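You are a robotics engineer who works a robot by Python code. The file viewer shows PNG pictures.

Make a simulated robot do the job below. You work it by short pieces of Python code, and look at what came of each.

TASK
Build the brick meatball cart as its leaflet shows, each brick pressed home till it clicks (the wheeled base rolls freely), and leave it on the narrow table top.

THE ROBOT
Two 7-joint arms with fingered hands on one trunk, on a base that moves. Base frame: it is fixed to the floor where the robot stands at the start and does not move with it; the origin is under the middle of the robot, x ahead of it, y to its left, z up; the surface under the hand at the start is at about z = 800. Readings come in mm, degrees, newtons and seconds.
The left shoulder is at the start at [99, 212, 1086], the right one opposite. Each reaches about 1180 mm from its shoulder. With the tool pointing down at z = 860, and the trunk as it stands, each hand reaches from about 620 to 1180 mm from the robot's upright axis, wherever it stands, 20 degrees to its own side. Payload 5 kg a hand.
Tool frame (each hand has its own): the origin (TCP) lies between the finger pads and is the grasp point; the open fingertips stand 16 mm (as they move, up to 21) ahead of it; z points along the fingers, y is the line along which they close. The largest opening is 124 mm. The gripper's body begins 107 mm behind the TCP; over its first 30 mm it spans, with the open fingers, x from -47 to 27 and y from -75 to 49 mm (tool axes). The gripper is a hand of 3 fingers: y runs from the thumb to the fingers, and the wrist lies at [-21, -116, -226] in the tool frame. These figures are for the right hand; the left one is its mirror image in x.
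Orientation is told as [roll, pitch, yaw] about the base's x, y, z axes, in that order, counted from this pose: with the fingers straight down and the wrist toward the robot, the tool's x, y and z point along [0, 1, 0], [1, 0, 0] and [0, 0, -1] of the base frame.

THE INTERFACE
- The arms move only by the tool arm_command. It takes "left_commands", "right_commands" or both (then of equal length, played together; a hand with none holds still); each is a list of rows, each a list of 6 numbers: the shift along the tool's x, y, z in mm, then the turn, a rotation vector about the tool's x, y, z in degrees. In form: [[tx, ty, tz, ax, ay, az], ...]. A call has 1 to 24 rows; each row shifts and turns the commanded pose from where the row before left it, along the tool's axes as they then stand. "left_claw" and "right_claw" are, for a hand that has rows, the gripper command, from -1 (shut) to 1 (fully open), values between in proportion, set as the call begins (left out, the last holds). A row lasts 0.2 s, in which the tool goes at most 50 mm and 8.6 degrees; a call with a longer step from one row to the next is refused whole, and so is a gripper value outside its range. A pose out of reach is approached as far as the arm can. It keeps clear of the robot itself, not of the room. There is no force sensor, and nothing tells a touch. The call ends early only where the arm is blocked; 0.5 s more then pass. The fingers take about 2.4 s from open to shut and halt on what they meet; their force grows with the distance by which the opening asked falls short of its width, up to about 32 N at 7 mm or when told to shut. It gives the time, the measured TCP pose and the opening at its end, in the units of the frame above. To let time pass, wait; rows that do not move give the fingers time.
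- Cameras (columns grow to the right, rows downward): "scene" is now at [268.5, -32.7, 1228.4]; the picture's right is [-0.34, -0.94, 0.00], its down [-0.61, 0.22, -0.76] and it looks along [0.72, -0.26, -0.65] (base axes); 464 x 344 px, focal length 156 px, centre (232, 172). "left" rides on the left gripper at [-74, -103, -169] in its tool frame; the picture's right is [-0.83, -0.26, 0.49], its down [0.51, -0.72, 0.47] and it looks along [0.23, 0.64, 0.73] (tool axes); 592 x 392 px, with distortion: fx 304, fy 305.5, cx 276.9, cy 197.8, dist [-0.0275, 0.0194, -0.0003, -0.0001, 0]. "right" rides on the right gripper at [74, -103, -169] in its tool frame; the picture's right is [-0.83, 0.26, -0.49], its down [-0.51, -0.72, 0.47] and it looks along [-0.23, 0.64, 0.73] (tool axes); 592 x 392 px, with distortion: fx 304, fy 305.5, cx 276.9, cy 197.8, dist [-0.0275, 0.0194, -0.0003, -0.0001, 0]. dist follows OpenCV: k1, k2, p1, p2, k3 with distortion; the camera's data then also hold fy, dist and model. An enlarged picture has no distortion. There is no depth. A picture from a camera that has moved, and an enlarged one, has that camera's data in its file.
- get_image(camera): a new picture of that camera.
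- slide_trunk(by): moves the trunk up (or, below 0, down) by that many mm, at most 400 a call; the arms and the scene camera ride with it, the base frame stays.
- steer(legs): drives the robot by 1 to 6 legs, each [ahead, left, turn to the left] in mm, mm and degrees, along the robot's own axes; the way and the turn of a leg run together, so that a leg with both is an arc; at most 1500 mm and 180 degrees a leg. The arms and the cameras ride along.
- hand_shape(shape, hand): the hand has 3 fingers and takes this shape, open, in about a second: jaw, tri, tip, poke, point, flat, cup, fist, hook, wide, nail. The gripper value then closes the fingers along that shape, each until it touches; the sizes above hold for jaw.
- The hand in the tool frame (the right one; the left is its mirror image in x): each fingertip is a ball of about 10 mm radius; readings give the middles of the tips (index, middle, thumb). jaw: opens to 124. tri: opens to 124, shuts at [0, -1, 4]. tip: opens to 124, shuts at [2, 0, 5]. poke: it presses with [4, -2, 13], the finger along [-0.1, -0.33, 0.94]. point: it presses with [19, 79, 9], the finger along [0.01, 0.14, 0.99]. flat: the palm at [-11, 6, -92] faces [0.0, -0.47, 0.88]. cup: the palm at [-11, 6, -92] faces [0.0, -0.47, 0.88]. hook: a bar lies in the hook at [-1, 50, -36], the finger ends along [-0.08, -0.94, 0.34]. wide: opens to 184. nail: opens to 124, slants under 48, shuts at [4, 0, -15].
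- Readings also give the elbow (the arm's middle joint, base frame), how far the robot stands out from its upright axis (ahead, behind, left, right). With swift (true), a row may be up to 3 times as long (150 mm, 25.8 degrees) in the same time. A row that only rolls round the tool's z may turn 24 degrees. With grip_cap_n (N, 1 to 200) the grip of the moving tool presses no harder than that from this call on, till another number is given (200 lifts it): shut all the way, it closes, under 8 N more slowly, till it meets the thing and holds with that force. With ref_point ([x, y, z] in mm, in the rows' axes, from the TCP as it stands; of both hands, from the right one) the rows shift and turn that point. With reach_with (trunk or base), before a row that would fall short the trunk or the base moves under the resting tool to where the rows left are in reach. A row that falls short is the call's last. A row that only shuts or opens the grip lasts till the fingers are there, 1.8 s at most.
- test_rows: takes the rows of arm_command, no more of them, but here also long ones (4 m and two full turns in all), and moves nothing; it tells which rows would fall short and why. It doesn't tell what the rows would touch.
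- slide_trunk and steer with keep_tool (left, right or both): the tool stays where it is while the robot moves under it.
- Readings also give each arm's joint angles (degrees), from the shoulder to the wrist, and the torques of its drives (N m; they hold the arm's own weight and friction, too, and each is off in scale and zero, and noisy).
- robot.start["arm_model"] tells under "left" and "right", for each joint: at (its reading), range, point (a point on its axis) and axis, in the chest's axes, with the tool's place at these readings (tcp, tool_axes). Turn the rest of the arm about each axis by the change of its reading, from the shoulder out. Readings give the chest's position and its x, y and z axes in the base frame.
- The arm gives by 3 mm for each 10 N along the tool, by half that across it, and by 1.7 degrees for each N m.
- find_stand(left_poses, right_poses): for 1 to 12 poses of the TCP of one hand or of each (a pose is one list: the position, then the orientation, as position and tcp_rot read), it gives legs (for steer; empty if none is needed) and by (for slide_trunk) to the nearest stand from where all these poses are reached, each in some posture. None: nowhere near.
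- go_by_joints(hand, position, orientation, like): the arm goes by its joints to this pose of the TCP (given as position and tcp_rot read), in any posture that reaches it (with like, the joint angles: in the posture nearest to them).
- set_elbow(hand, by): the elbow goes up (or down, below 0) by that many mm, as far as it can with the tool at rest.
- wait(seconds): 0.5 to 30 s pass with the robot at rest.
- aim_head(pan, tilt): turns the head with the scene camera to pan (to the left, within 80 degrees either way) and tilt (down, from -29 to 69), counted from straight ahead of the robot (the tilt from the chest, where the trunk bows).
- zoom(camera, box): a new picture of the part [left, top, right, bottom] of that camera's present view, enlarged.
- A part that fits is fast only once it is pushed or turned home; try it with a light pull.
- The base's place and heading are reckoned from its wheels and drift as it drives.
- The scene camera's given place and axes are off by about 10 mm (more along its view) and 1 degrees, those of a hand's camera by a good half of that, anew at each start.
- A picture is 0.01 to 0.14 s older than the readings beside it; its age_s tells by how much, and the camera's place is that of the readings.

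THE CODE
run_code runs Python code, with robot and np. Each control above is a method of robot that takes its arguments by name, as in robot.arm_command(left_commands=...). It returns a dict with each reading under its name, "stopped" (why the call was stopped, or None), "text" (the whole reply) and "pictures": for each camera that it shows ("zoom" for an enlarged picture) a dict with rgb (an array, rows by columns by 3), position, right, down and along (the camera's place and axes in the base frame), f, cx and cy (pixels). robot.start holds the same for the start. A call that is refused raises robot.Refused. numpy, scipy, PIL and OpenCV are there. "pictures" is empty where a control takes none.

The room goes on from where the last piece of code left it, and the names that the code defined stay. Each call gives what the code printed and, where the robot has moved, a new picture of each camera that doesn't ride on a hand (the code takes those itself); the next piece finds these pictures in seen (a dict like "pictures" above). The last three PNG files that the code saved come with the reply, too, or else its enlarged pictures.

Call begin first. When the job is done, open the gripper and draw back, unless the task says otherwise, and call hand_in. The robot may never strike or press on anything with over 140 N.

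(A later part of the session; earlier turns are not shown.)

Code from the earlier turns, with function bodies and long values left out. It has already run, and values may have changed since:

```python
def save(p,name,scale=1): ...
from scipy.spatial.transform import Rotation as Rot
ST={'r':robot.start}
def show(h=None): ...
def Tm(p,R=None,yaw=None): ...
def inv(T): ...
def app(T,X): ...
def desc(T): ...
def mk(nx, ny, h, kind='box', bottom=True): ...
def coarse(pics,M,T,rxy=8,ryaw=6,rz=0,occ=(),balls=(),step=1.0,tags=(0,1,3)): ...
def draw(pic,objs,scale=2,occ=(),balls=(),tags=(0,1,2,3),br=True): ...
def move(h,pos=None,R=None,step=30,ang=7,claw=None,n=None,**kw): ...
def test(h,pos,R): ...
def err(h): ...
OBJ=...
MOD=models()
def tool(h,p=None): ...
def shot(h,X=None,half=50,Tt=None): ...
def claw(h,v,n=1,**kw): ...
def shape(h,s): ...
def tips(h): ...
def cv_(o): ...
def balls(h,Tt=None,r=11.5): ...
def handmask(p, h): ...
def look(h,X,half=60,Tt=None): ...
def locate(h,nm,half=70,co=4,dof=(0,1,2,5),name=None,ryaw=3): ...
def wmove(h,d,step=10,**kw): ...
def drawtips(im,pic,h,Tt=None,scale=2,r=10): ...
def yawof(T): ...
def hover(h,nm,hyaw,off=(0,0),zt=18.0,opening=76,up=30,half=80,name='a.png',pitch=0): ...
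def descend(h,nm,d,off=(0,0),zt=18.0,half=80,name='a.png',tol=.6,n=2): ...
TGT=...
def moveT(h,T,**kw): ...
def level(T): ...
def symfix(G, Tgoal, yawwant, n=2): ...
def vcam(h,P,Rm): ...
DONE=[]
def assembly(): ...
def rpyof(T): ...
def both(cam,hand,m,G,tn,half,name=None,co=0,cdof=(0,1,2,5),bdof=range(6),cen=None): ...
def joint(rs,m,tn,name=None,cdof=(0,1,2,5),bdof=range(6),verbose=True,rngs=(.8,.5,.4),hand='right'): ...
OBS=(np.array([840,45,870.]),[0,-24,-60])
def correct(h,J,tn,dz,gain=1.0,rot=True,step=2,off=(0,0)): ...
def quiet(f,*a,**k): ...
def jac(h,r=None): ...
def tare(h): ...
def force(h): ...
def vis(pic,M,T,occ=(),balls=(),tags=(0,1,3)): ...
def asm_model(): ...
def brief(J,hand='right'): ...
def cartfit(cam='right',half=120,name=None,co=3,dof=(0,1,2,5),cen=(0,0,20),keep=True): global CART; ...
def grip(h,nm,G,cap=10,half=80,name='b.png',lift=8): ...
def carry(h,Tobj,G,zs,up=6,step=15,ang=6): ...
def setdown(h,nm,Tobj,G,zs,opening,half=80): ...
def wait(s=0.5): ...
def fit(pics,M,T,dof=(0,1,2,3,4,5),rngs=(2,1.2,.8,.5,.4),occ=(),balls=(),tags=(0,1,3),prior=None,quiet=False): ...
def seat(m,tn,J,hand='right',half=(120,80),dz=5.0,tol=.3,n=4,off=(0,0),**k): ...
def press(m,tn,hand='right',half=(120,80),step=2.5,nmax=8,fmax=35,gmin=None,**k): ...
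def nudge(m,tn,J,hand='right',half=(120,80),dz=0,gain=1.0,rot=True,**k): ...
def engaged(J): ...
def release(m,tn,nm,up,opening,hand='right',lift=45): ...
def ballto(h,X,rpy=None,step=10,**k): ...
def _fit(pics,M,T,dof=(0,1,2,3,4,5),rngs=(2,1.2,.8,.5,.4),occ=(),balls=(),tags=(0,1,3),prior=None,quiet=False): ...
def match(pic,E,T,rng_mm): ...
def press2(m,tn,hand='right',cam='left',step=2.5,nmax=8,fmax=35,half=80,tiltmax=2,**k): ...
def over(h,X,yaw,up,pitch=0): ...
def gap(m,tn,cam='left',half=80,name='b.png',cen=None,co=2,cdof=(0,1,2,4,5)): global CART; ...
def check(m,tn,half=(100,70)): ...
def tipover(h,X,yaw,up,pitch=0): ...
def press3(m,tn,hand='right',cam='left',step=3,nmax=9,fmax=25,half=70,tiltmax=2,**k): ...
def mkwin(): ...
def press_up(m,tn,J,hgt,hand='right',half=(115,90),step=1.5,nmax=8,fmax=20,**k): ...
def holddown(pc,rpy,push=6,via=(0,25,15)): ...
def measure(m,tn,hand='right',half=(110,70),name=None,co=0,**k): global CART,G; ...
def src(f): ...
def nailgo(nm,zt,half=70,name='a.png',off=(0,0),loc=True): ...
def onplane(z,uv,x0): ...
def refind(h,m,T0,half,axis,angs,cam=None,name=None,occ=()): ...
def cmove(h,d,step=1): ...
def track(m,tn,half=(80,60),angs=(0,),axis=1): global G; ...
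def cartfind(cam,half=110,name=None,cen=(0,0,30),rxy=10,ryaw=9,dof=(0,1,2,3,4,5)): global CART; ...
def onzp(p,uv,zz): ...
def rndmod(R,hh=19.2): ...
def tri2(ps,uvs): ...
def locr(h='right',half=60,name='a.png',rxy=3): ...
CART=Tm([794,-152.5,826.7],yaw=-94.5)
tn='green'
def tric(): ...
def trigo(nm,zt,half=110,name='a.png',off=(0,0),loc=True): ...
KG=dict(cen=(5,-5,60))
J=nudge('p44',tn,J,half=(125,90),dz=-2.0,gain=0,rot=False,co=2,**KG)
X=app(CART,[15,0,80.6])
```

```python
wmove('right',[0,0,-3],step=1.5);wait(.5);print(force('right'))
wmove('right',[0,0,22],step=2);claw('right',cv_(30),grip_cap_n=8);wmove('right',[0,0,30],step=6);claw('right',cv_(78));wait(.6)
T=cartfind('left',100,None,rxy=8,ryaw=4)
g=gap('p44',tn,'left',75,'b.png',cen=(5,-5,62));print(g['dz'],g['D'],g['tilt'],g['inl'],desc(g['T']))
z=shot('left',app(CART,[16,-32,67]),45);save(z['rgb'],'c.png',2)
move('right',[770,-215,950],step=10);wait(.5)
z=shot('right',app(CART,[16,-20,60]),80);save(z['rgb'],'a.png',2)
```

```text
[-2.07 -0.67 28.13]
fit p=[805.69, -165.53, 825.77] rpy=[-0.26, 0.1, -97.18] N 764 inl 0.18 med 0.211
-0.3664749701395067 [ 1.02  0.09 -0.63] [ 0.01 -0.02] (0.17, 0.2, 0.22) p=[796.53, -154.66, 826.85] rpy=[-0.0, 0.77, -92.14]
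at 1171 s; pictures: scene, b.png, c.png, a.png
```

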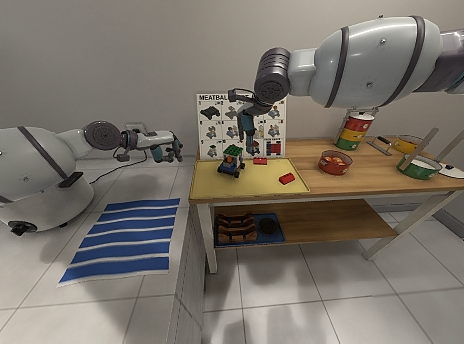

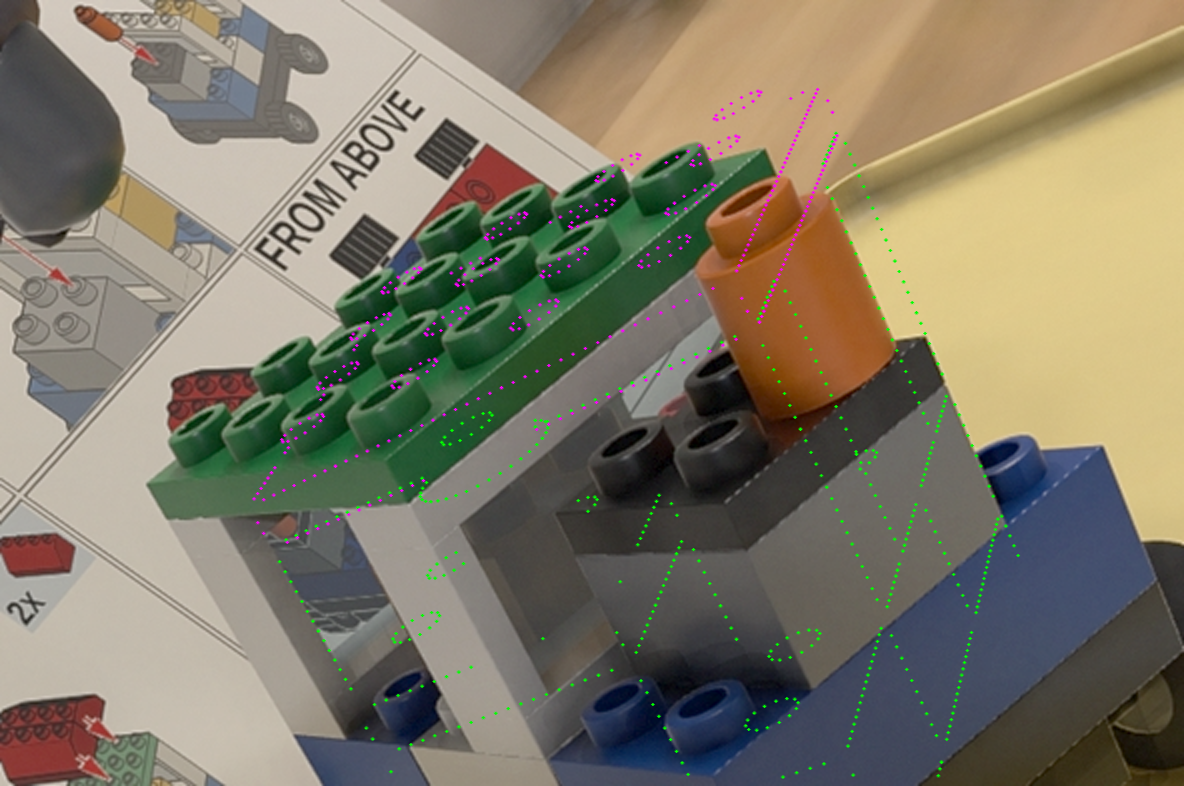

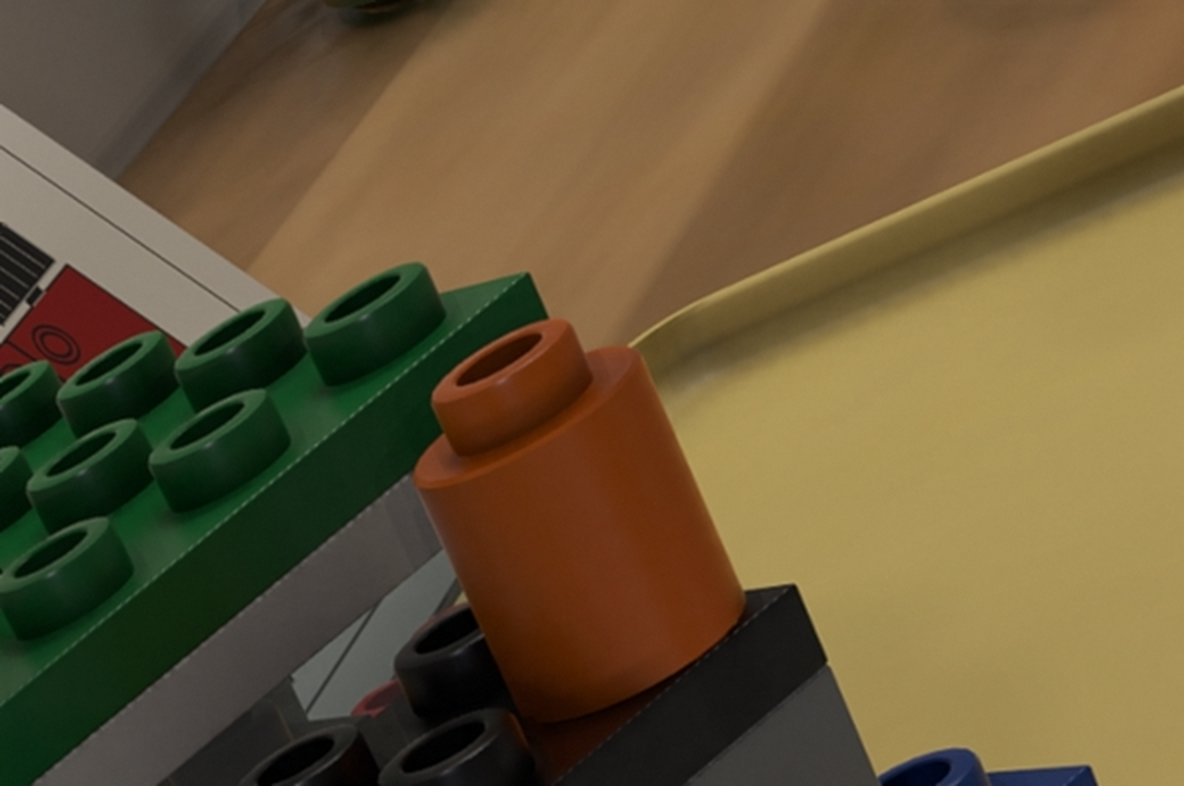

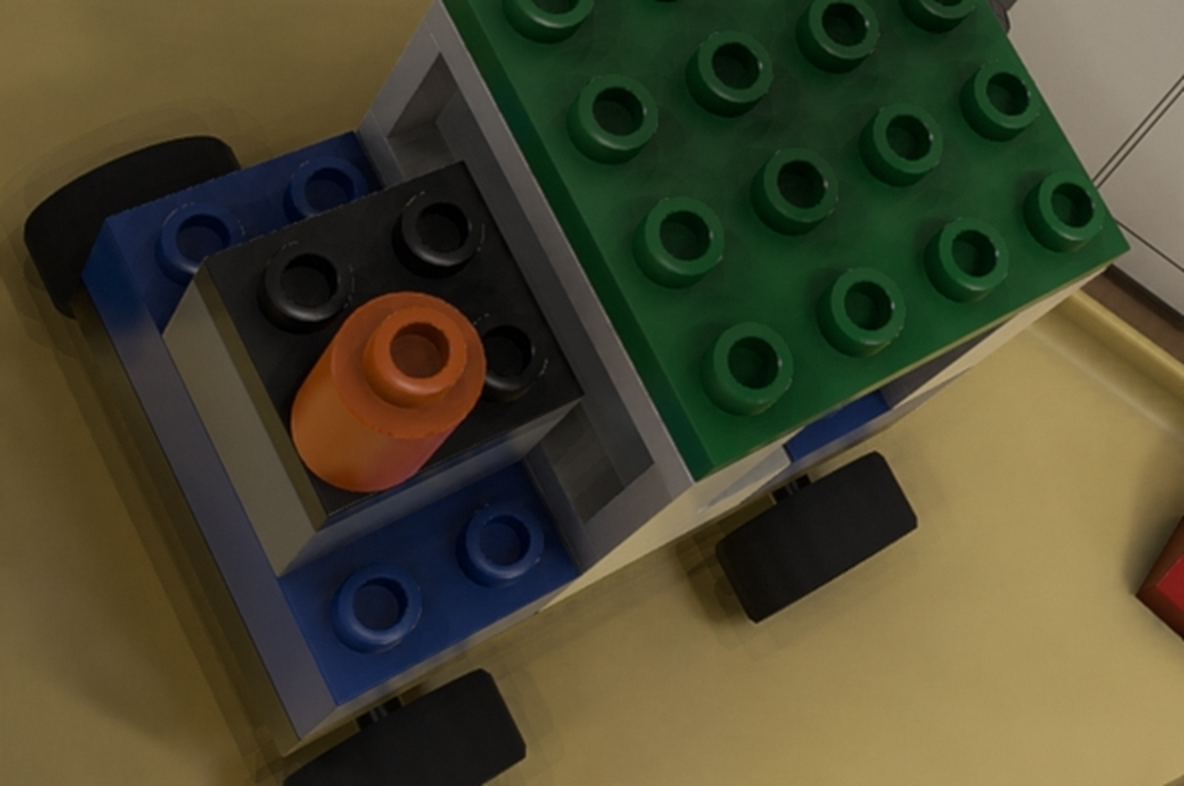

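```python
DONE.append(('p44','green'));OBJ.pop('green',None)
move('right',[770,-190,985],step=10);wait(.6)
A=asm_model();z=look('right',[790,-170,870],150);b=balls('left')+balls('right');res=[]
for yw in (-58,-48,-38):
    T0=Tm(np.array([796,-171,826.7])-Rot.from_euler('z',yw,degrees=True).apply([16,0,0]),yaw=yw)
    T=coarse(z,A,T0,rxy=14,ryaw=5,balls=b,step=1.5);T,inf=fit(z,A,T,balls=b,dof=(0,1,2,5));res.append((inf['inl'],T))
s,T=max(res,key=lambda r:r[0]);CART=level(T);save(draw(z,[(A,T)],balls=b,tags=(0,1,3)),'a.png')
T=cartfind('left',110,'b.png',rxy=4,ryaw=2)
```

```text
fit p=[788.82, -163.78, 827.94] rpy=[0.0, 0.0, -59.67] N 998 inl 0.12 med 0.370
fit p=[798.23, -168.19, 823.12] rpy=[0.0, 0.0, -41.36] N 778 inl 0.21 med 0.296
fit p=[787.16, -158.62, 825.73] rpy=[0.0, 0.0, -39.02] N 778 inl 0.42 med 0.100
fit p=[787.73, -159.28, 826.5] rpy=[0.05, 0.11, -39.25] N 952 inl 0.39 med 0.114
at 1173 s; pictures: scene, a.png, b.png
```

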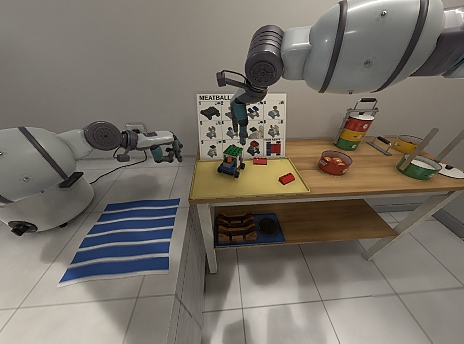

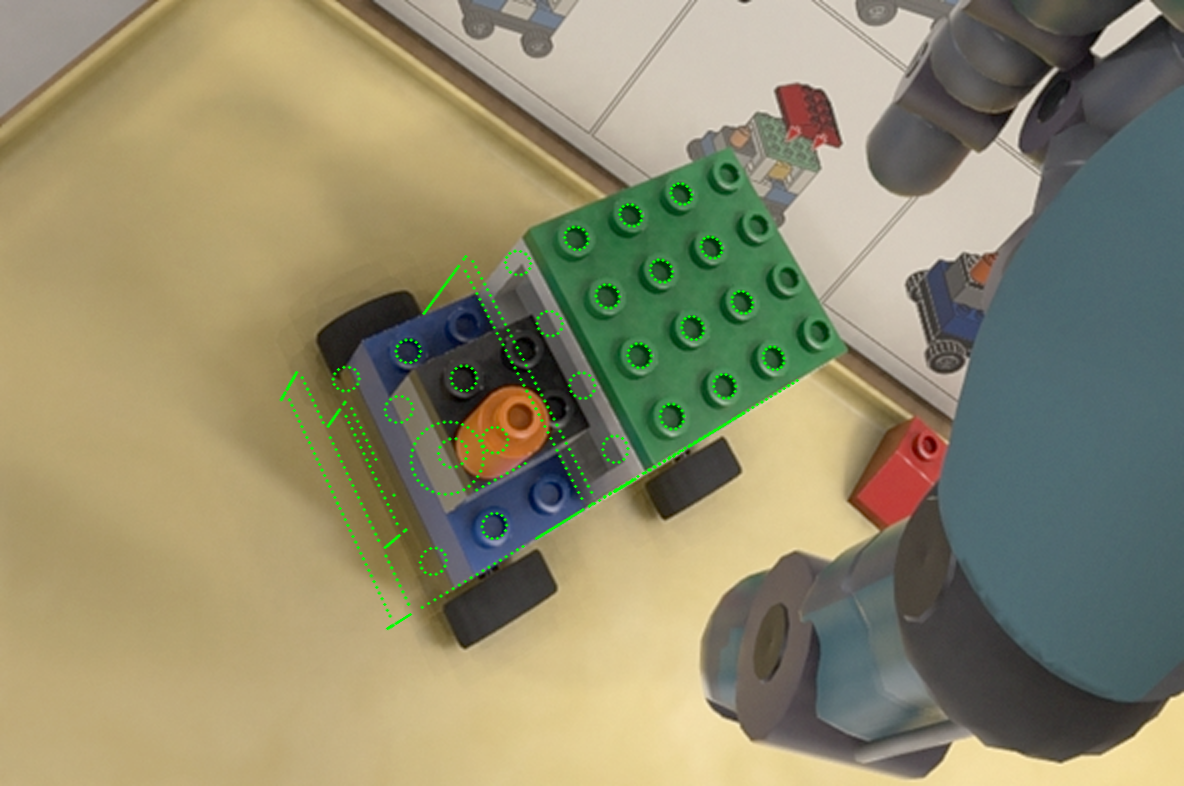

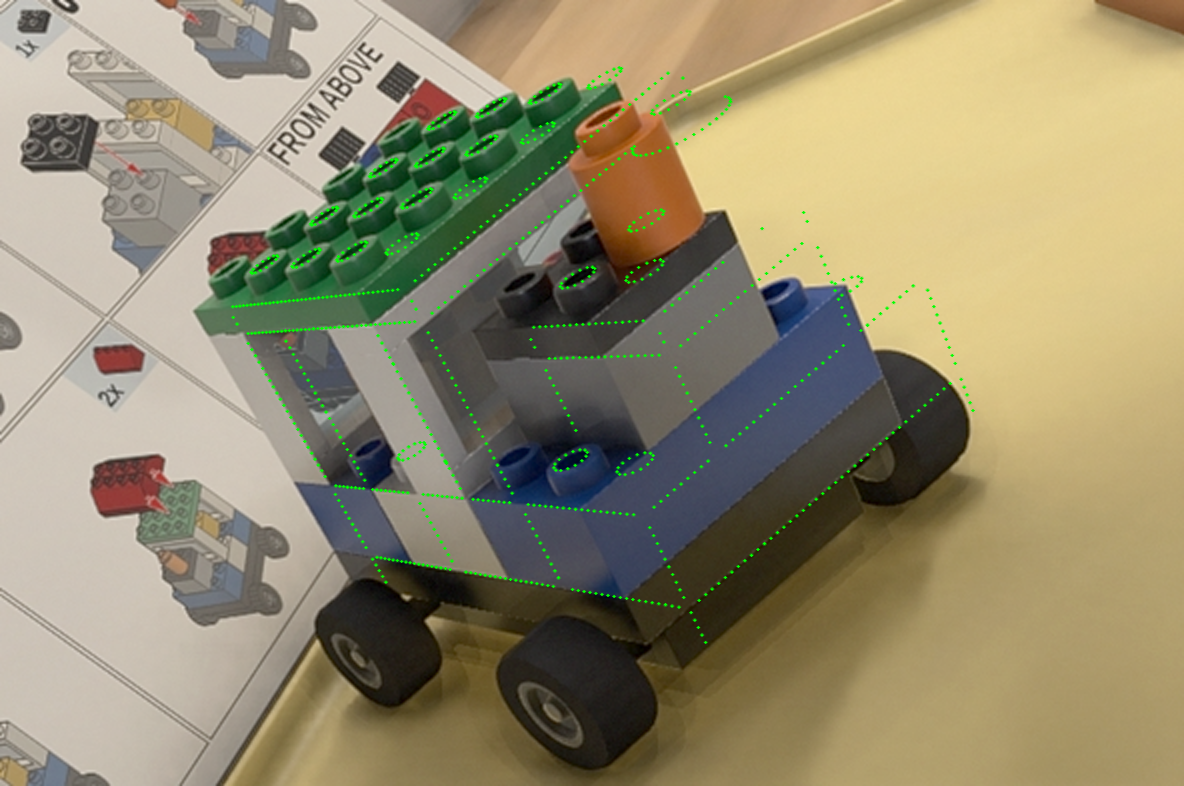

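```python
CART=CART@Tm([16,0,0]);T=cartfind('right',150,None,rxy=3,ryaw=1);T=cartfind('left',110,'c.png',rxy=3,ryaw=1)
DONE.pop();g=gap('p44','green','left',75,None,cen=(5,10,62));print(g['dz'],g['D'],g['tilt'],g['inl']);DONE.append(('p44','green'))
shape('right','tri');claw('right',cv_(86));wait(.6);print(tips('right'))
hy=yawof(CART)+90;Pg=app(CART,[2,0,26])
print(test('right',Pg,[0,0,hy]),test('right',Pg+[0,0,120],[0,0,hy]))
move('left',np.array(OBS[0])+[-20,110,45],OBS[1],step=20)
move('right',np.r_[Pg[:2],985],[0,0,hy],step=15,ang=6);move('right',Pg+[0,0,75]-err('right')[:3],step=10);wait(.6)
T=cartfind('right',130,'a.png',rxy=3,ryaw=1,cen=(0,0,50));print(app(inv(CART)@tool('right'),tips('right')))
z=shot('left',app(CART,[0,0,70]),130);save(z['rgb'],'b.png',2)
```

```text
fit p=[799.9, -168.69, 825.72] rpy=[0.11, -0.18, -39.05] N 778 inl 0.71 med 0.106
fit p=[799.36, -168.29, 826.82] rpy=[-0.0, 0.18, -39.39] N 953 inl 0.70 med 0.106
0.023501497386973824 [ 0.16 -0.06 -0.02] [-0.04 -0.02] (0.87, 0.78, 0.78)
[[ 13.4  52.5   5.3]
 [-11.6  52.3   4.9]
 [  0.4 -54.    4.1]]
ok ok
fit p=[799.11, -168.97, 827.21] rpy=[-0.03, 0.03, -39.08] N 767 inl 0.75 med 0.075
[[-10.69  52.74  95.19]
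 [ 14.31  52.48  95.7 ]
 [  2.02 -53.79  96.26]]
at 1182 s; pictures: scene, c.png, a.png, b.png
```

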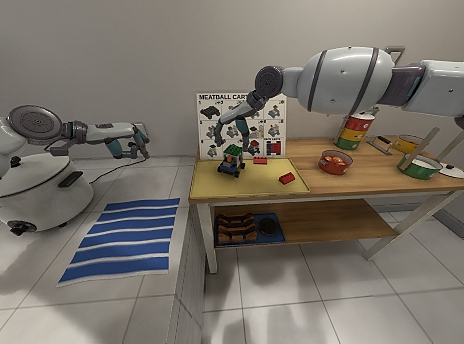

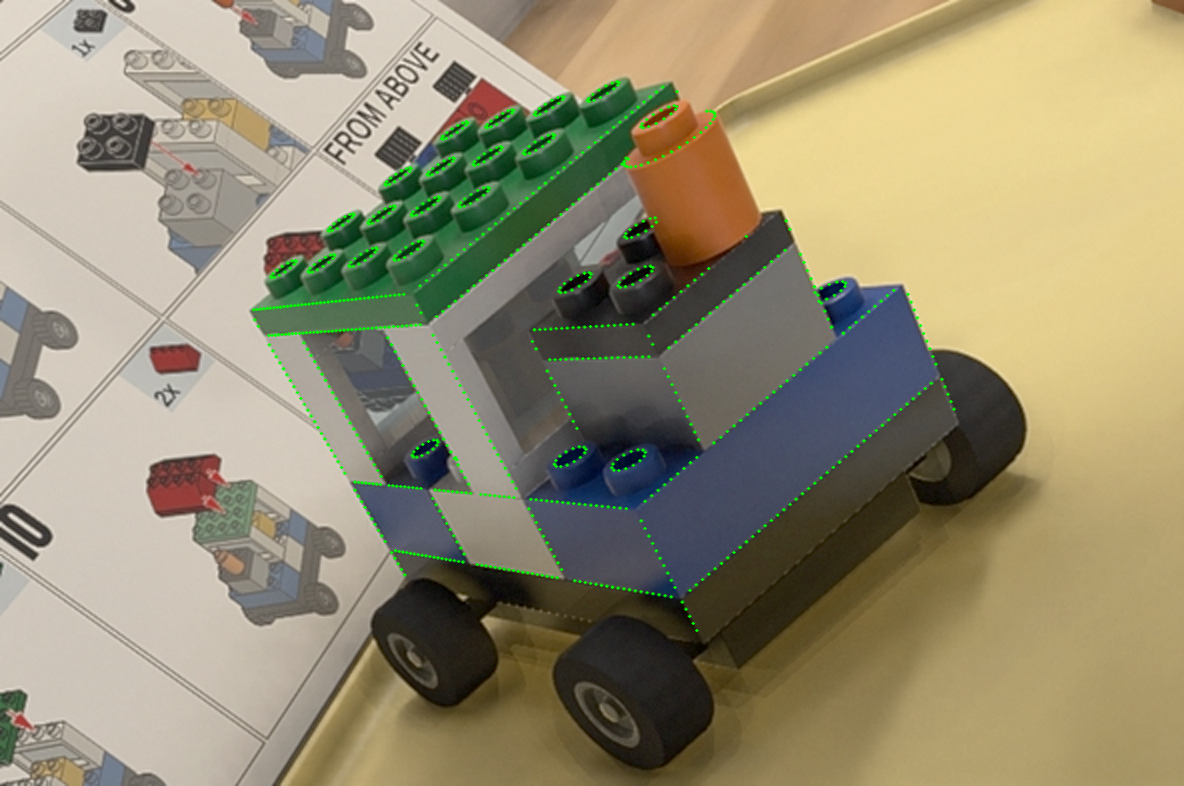

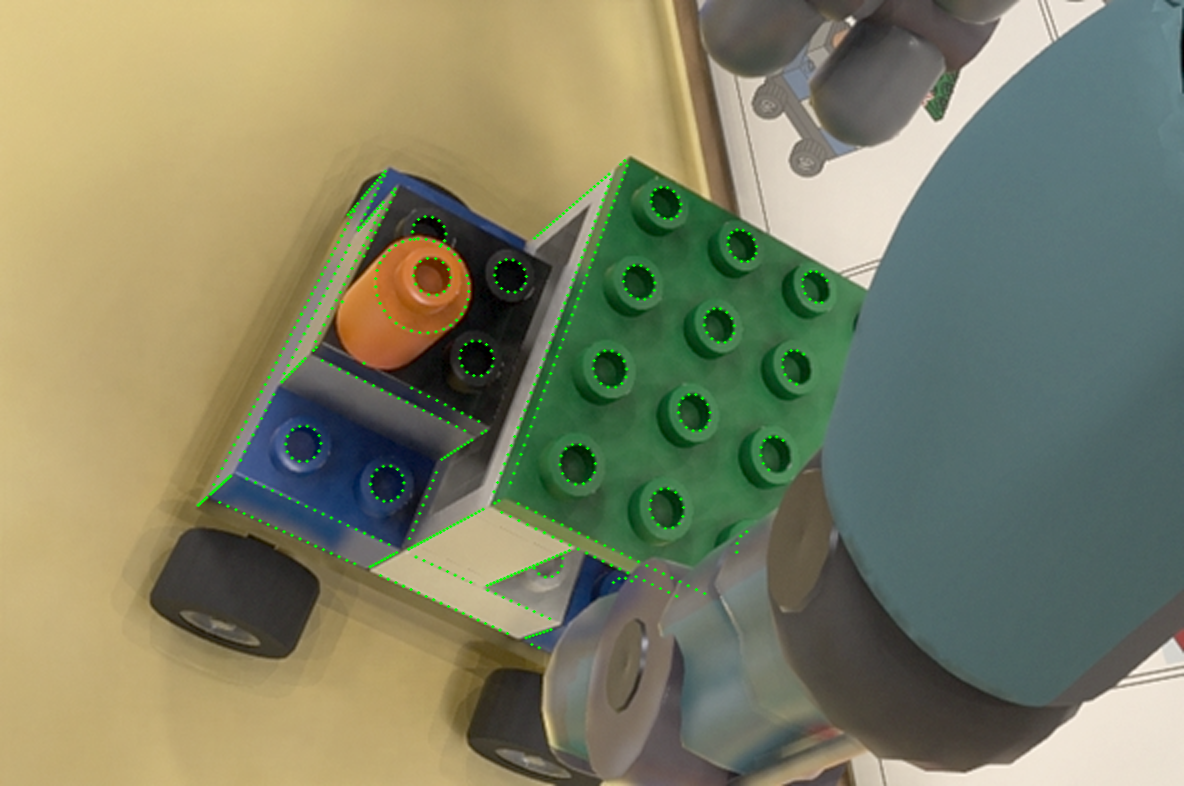

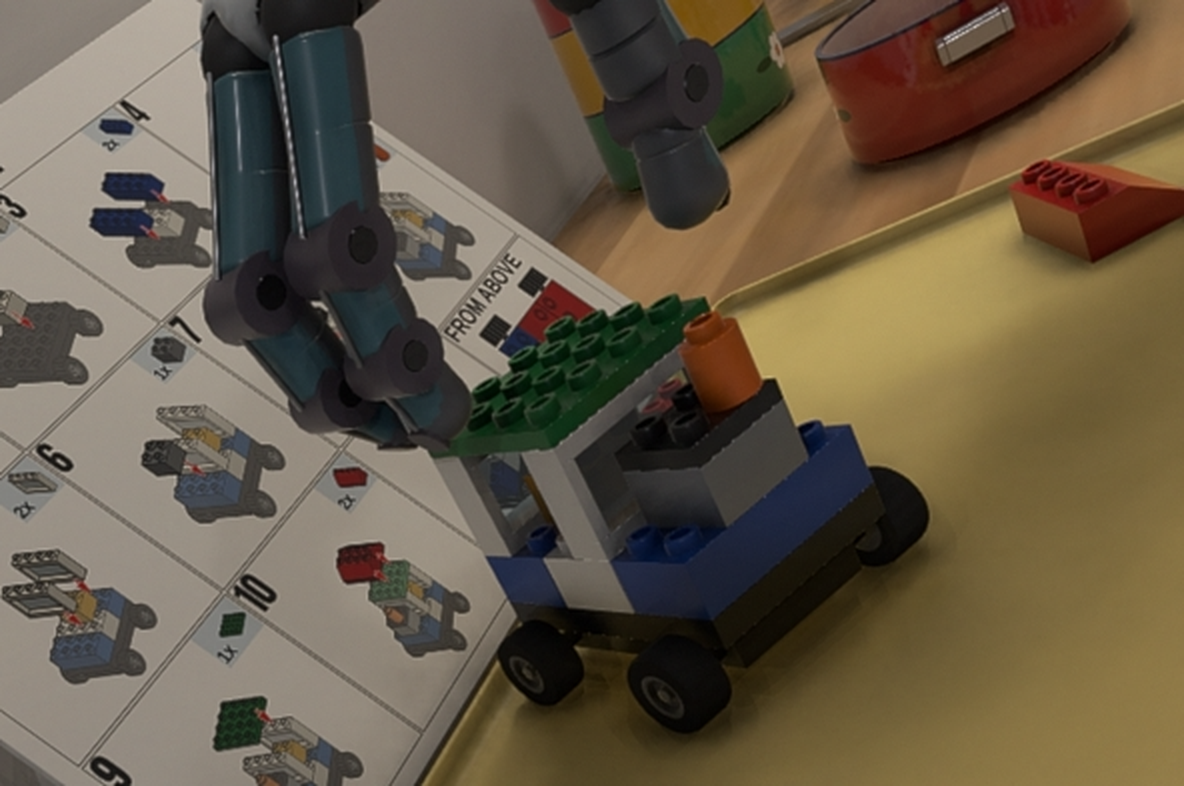

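```python
claw('right',cv_(78));wait(.4)
def cartgo(pc,half=130,name=None,cen=(0,0,55)):
    T=cartfind('right',half,name,rxy=2,ryaw=0,cen=cen,dof=(0,1,2,5));return app(T,pc)-app(tool('right'),tric())
d=app(CART,[4,0,78])-app(tool('right'),tric());wmove('right',d,step=5);wait(.6)
d=cartgo([4,0,69.5]);wmove('right',d,step=2);wait(.6);d=cartgo([4,0,69.5]);print(d)
if np.abs(d).max()>.9: wmove('right',d,step=1);wait(.5)
tare('right');claw('right',-1,grip_cap_n=10);wait(.6)
T=cartfind('right',130,None,rxy=4,ryaw=2,cen=(0,0,55));print(app(inv(T)@tool('right'),tips('right')),ST['r']['right_opening'])
wmove('right',[0,0,6],step=1.5);wait(.7);CART[2,3]+=5
T=cartfind('right',130,'a.png',rxy=3,ryaw=1,cen=(0,0,55));print(app(inv(T)@tool('right'),tips('right')),ST['r']['right_opening'],force('right'));GC=inv(tool('right'))@T
z=shot('left',app(CART,[0,0,40]),120);save(z['rgb'],'b.png',2)
```

```text
fit p=[799.18, -168.77, 826.29] rpy=[0.0, 0.0, -39.09] N 705 inl 0.75 med 0.075
fit p=[799.0, -168.14, 826.21] rpy=[0.0, 0.0, -39.05] N 716 inl 0.74 med 0.080
[-1.6   0.86  0.65]
fit p=[798.73, -168.1, 826.54] rpy=[0.03, 0.03, -39.09] N 659 inl 0.76 med 0.085
[[ -8.77  38.01  68.99]
 [ 15.83  39.25  69.51]
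 [  3.85 -40.22  69.08]] 57.1
fit p=[799.42, -169.55, 831.67] rpy=[0.17, -0.13, -38.99] N 660 inl 0.75 med 0.079
[[ -8.66  38.17  69.07]
 [ 15.95  39.38  69.51]
 [  3.84 -40.08  69.35]] 57.0 [ 0.2  -1.56 -0.87]
at 1193 s; pictures: scene, a.png, b.png
```

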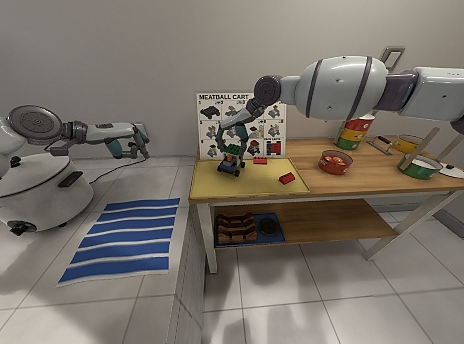

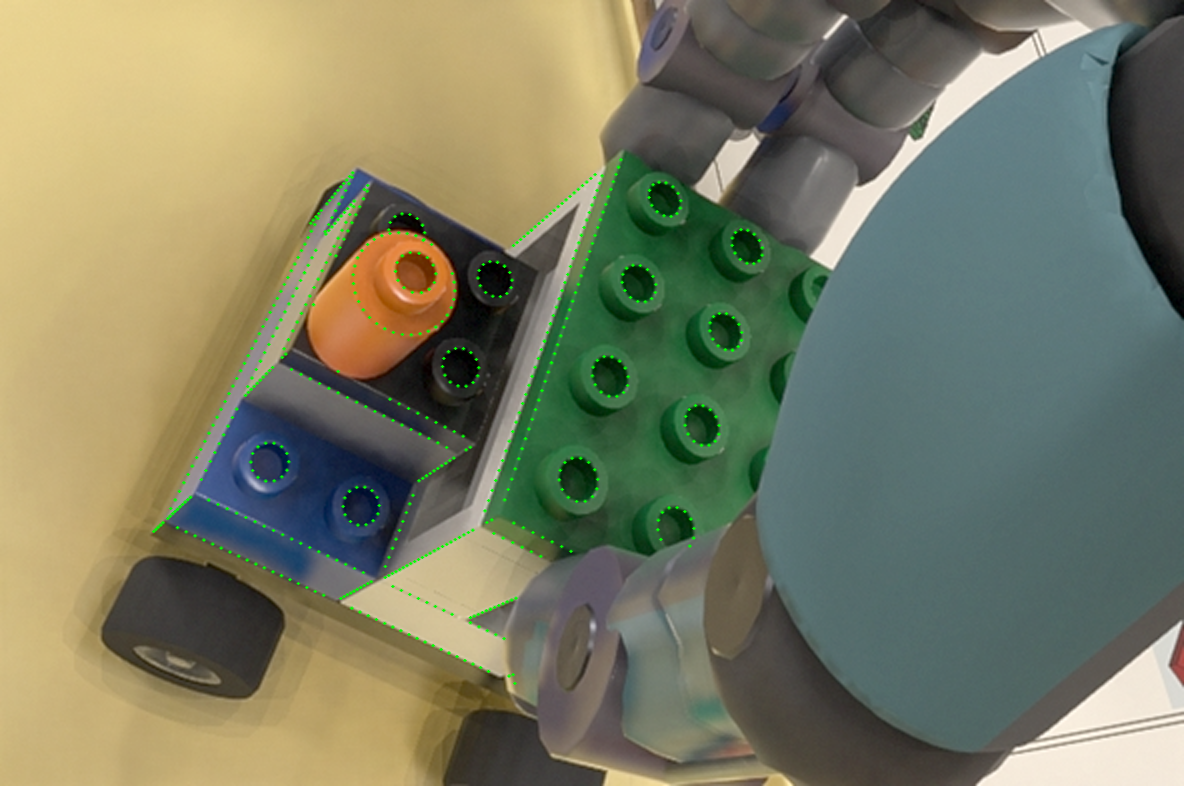

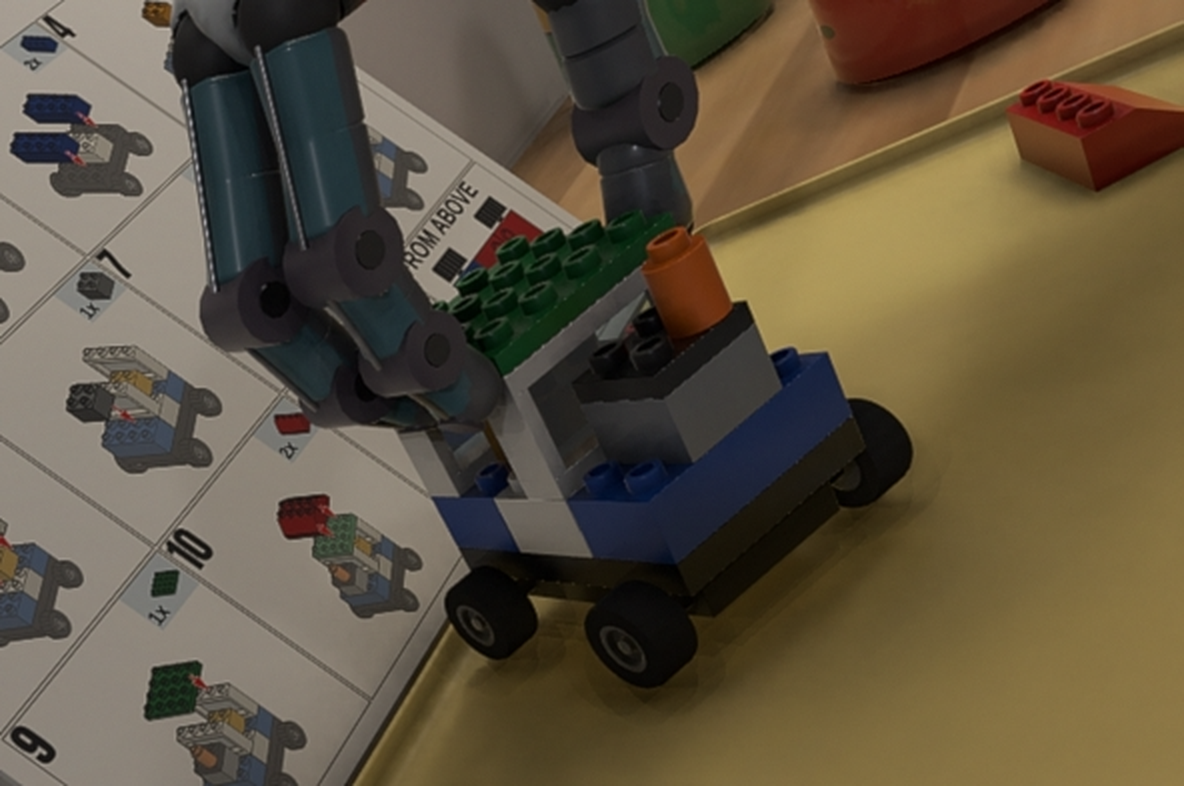

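```python
wmove('right',[-30,15,2],step=6)
Tc=Tm([772,-140,833.5],yaw=-96);Th=Tc@inv(GC);e=err('right')[:3]
move('right',Th[:3,3]-e,Th[:3,:3],step=6,ang=4);wmove('right',[12,0,0],step=4);wait(.6)
CART=level(tool('right')@GC);T=cartfind('right',130,None,rxy=3,ryaw=1,cen=(0,0,55));GC=inv(tool('right'))@T;tare('right')
wmove('right',[0,0,826.6-T[2,3]-.7],step=1.5);wait(.6);print(force('right'))
claw('right',cv_(66));claw('right',cv_(80));wmove('right',[0,0,55],step=8);wait(.5);CART[2,3]=826.7
move('left',*OBS,step=20);wait(.5)
T=cartfind('right',130,'a.png',rxy=4,ryaw=2,cen=(0,0,55));T=cartfind('left',110,'b.png',rxy=3,ryaw=1,cen=(0,0,50))
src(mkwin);print(MOD['slope']['box'],MOD['slope']['studs'],MOD['slope']['kind'],desc(TGT['redF']),desc(TGT['redR']))
```

```text
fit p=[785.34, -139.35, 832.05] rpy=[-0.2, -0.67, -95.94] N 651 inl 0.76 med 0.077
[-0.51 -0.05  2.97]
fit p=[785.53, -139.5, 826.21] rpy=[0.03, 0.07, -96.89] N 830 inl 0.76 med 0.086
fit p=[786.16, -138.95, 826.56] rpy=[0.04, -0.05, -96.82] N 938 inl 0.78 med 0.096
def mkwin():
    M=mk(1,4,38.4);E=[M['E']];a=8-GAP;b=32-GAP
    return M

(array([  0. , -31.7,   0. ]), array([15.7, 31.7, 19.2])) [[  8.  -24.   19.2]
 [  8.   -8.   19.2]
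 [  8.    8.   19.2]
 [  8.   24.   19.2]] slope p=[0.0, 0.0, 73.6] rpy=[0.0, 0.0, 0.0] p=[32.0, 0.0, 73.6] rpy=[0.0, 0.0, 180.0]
at 1208 s; pictures: scene, a.png, b.png
```

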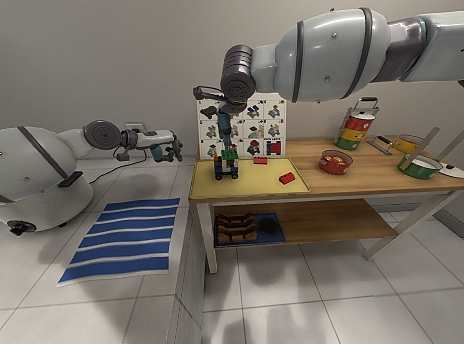

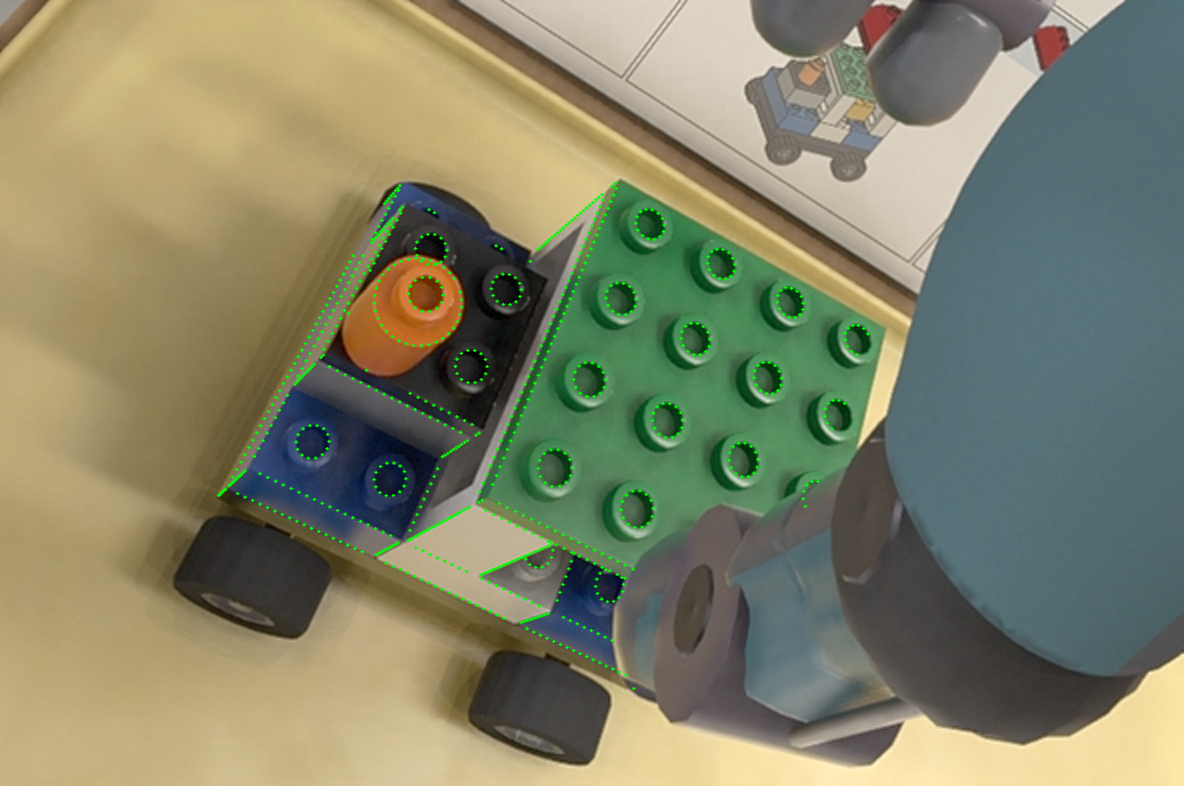

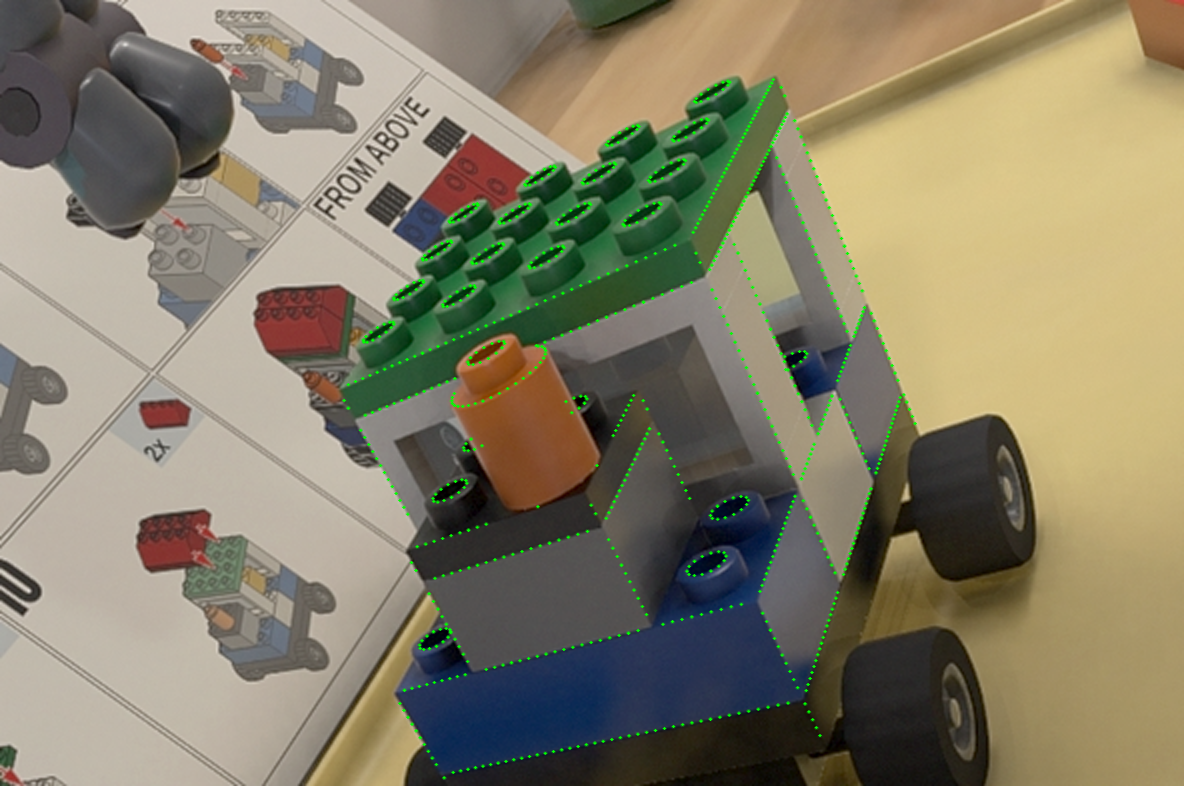

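```python
shape('right','tip');claw('right',cv_(78))
move('right',[740,-340,950],[0,0,0],step=20);wait(.6)
for nm in('redA','redB'):
    T,z=locate('right',nm,80,name='a.png' if nm=='redA' else 'b.png');OBJ[nm]=('slope',T)
    P=app(T,[3,0,18])
    for dy in (90,-90):
        y=yawof(T)+dy;print(nm,round(y),test('right',P,[0,0,y]),'|',test('right',P+[0,0,60],[0,0,y]))
```

```text
fit p=[826.61, -314.49, 803.53] rpy=[0.0, 0.0, -17.07] N 248 inl 0.57 med 0.115
redA 73 ok | ok
redA -107 ok | ok
fit p=[682.15, -374.27, 803.56] rpy=[0.0, 0.0, 17.08] N 156 inl 0.81 med 0.070
redB 107 ok | ok
redB -73 ok | ok
at 1214 s; pictures: scene, a.png, b.png
```

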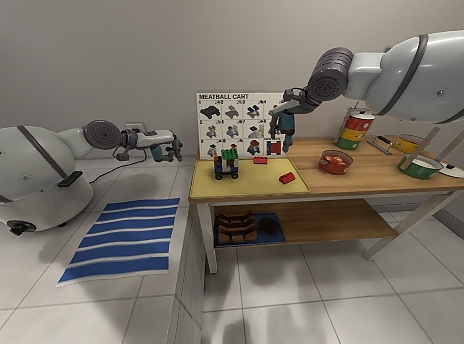

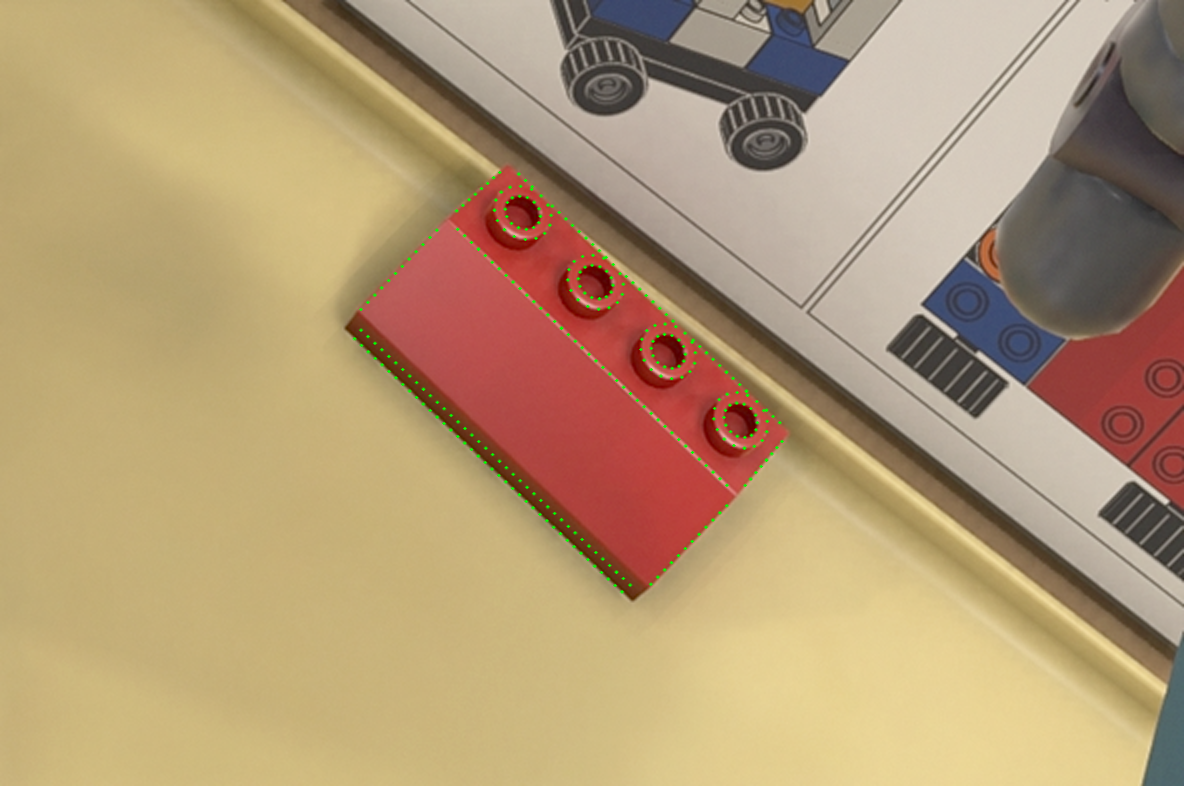

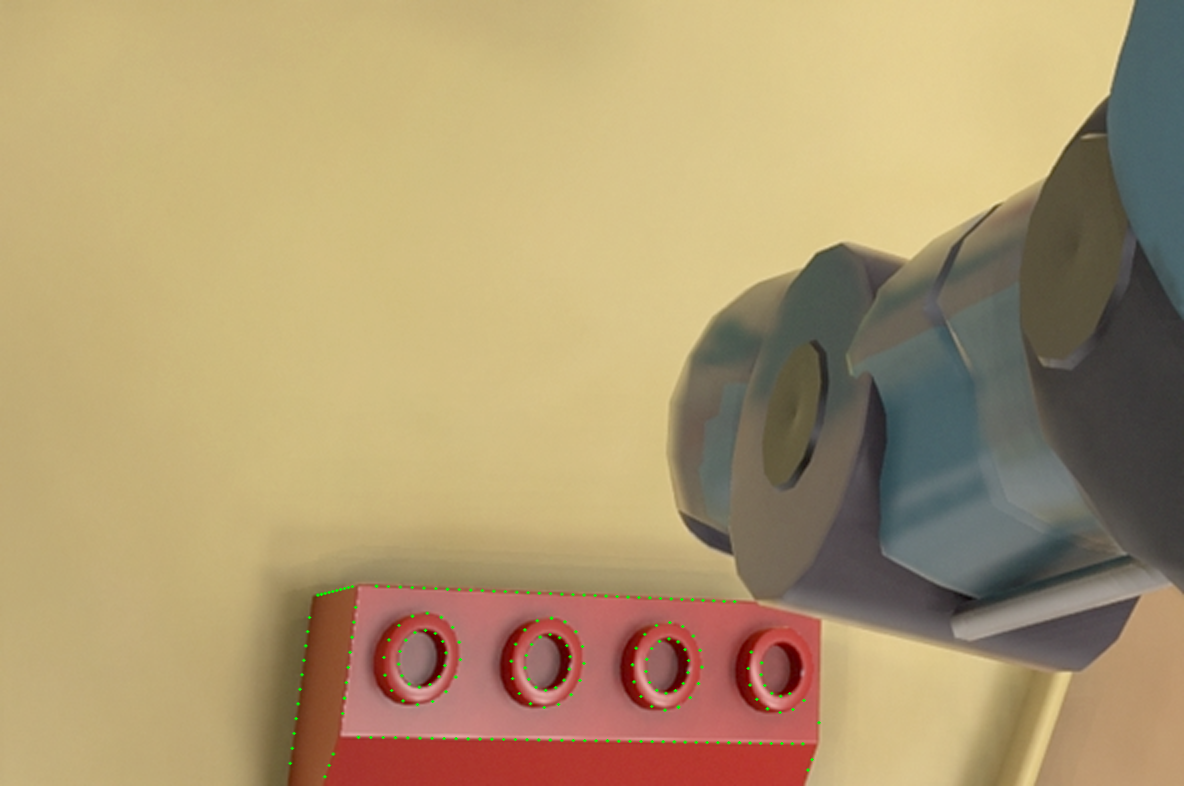

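```python
z=look('right',app(OBJ['redA'][1],[0,0,12]),70);best=[]
for s in (4.8,5.2,5.6,6.0,6.4,6.8):
    SLH=s;Mx=mk(2,4,19.2,'slope');T,inf=fit(z,Mx,OBJ['redA'][1],dof=(0,1,2,5),quiet=True,balls=balls('right'));print(s,round(inf['inl'],2),desc(T));best.append((inf['inl'],s))
SLH=max(best)[1];print(len(MOD['slope']['E']),len(mk(2,4,19.2,'slope')['E']));MOD['slope']=mk(2,4,19.2,'slope')
T,z=locate('right','redA',60,name='b.png',co=0);OBJ['redA']=('slope',T)
claw('right',cv_(76));wait(.5);print(tips('right'))
move('right',[690,-370,930],[0,0,-73],step=15,ang=7);wait(.5);show()
d=hover('right','redB',yawof(OBJ['redB'][1])-90,off=(1.5,0),zt=17.5,opening=76,up=30,half=100)
```

```text
4.8 0.61 p=[826.55, -314.48, 803.55] rpy=[0.0, 0.0, -17.02]
5.2 0.62 p=[826.59, -314.49, 803.52] rpy=[0.0, 0.0, -17.05]
5.6 0.62 p=[826.65, -314.5, 803.43] rpy=[0.0, 0.0, -17.05]
6.0 0.62 p=[826.7, -314.52, 803.35] rpy=[0.0, 0.0, -17.03]
6.4 0.63 p=[826.69, -314.51, 803.42] rpy=[0.0, 0.0, -17.08]
6.8 0.78 p=[826.64, -314.49, 803.54] rpy=[0.0, 0.0, -17.13]
416 414
fit p=[826.67, -314.49, 803.49] rpy=[0.0, 0.0, -17.11] N 246 inl 0.81 med 0.097
[[  0.3  47.4   5.3]
 [-12.2  -3.1 -56.7]
 [ -0.2 -49.9   4. ]]
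left [840.5, 45.9, 870.2] [0.0, -24.1, -60.0] open 0.2 J [115.8, 47.2, -83.2, 96.8, 102.1, -30.9, -21.8] T [41.42, 0.79, 22.95, 2.89, 0.47, 1.41, 0.35] elb [445.1, 537.9, 1028.5]
right [689.0, -366.4, 935.3] [0.0, 0.1, -72.9] open 76.3 J [-22.1, 122.9, 60.1, 117.0, 74.5, -103.1, 126.2] T [29.11, 11.39, 17.05, -2.49, -1.26, -0.63, 0.3] elb [348.6, -595.0, 1225.7]
fit p=[681.28, -376.03, 803.77] rpy=[0.0, 0.0, 17.03] N 273 inl 0.90 med 0.058
to go [  0.56  -3.41 -34.87] err [-0.48  2.23  6.04  0.1   0.03  0.02]
at 1221 s; pictures: scene, b.png, a.png
```

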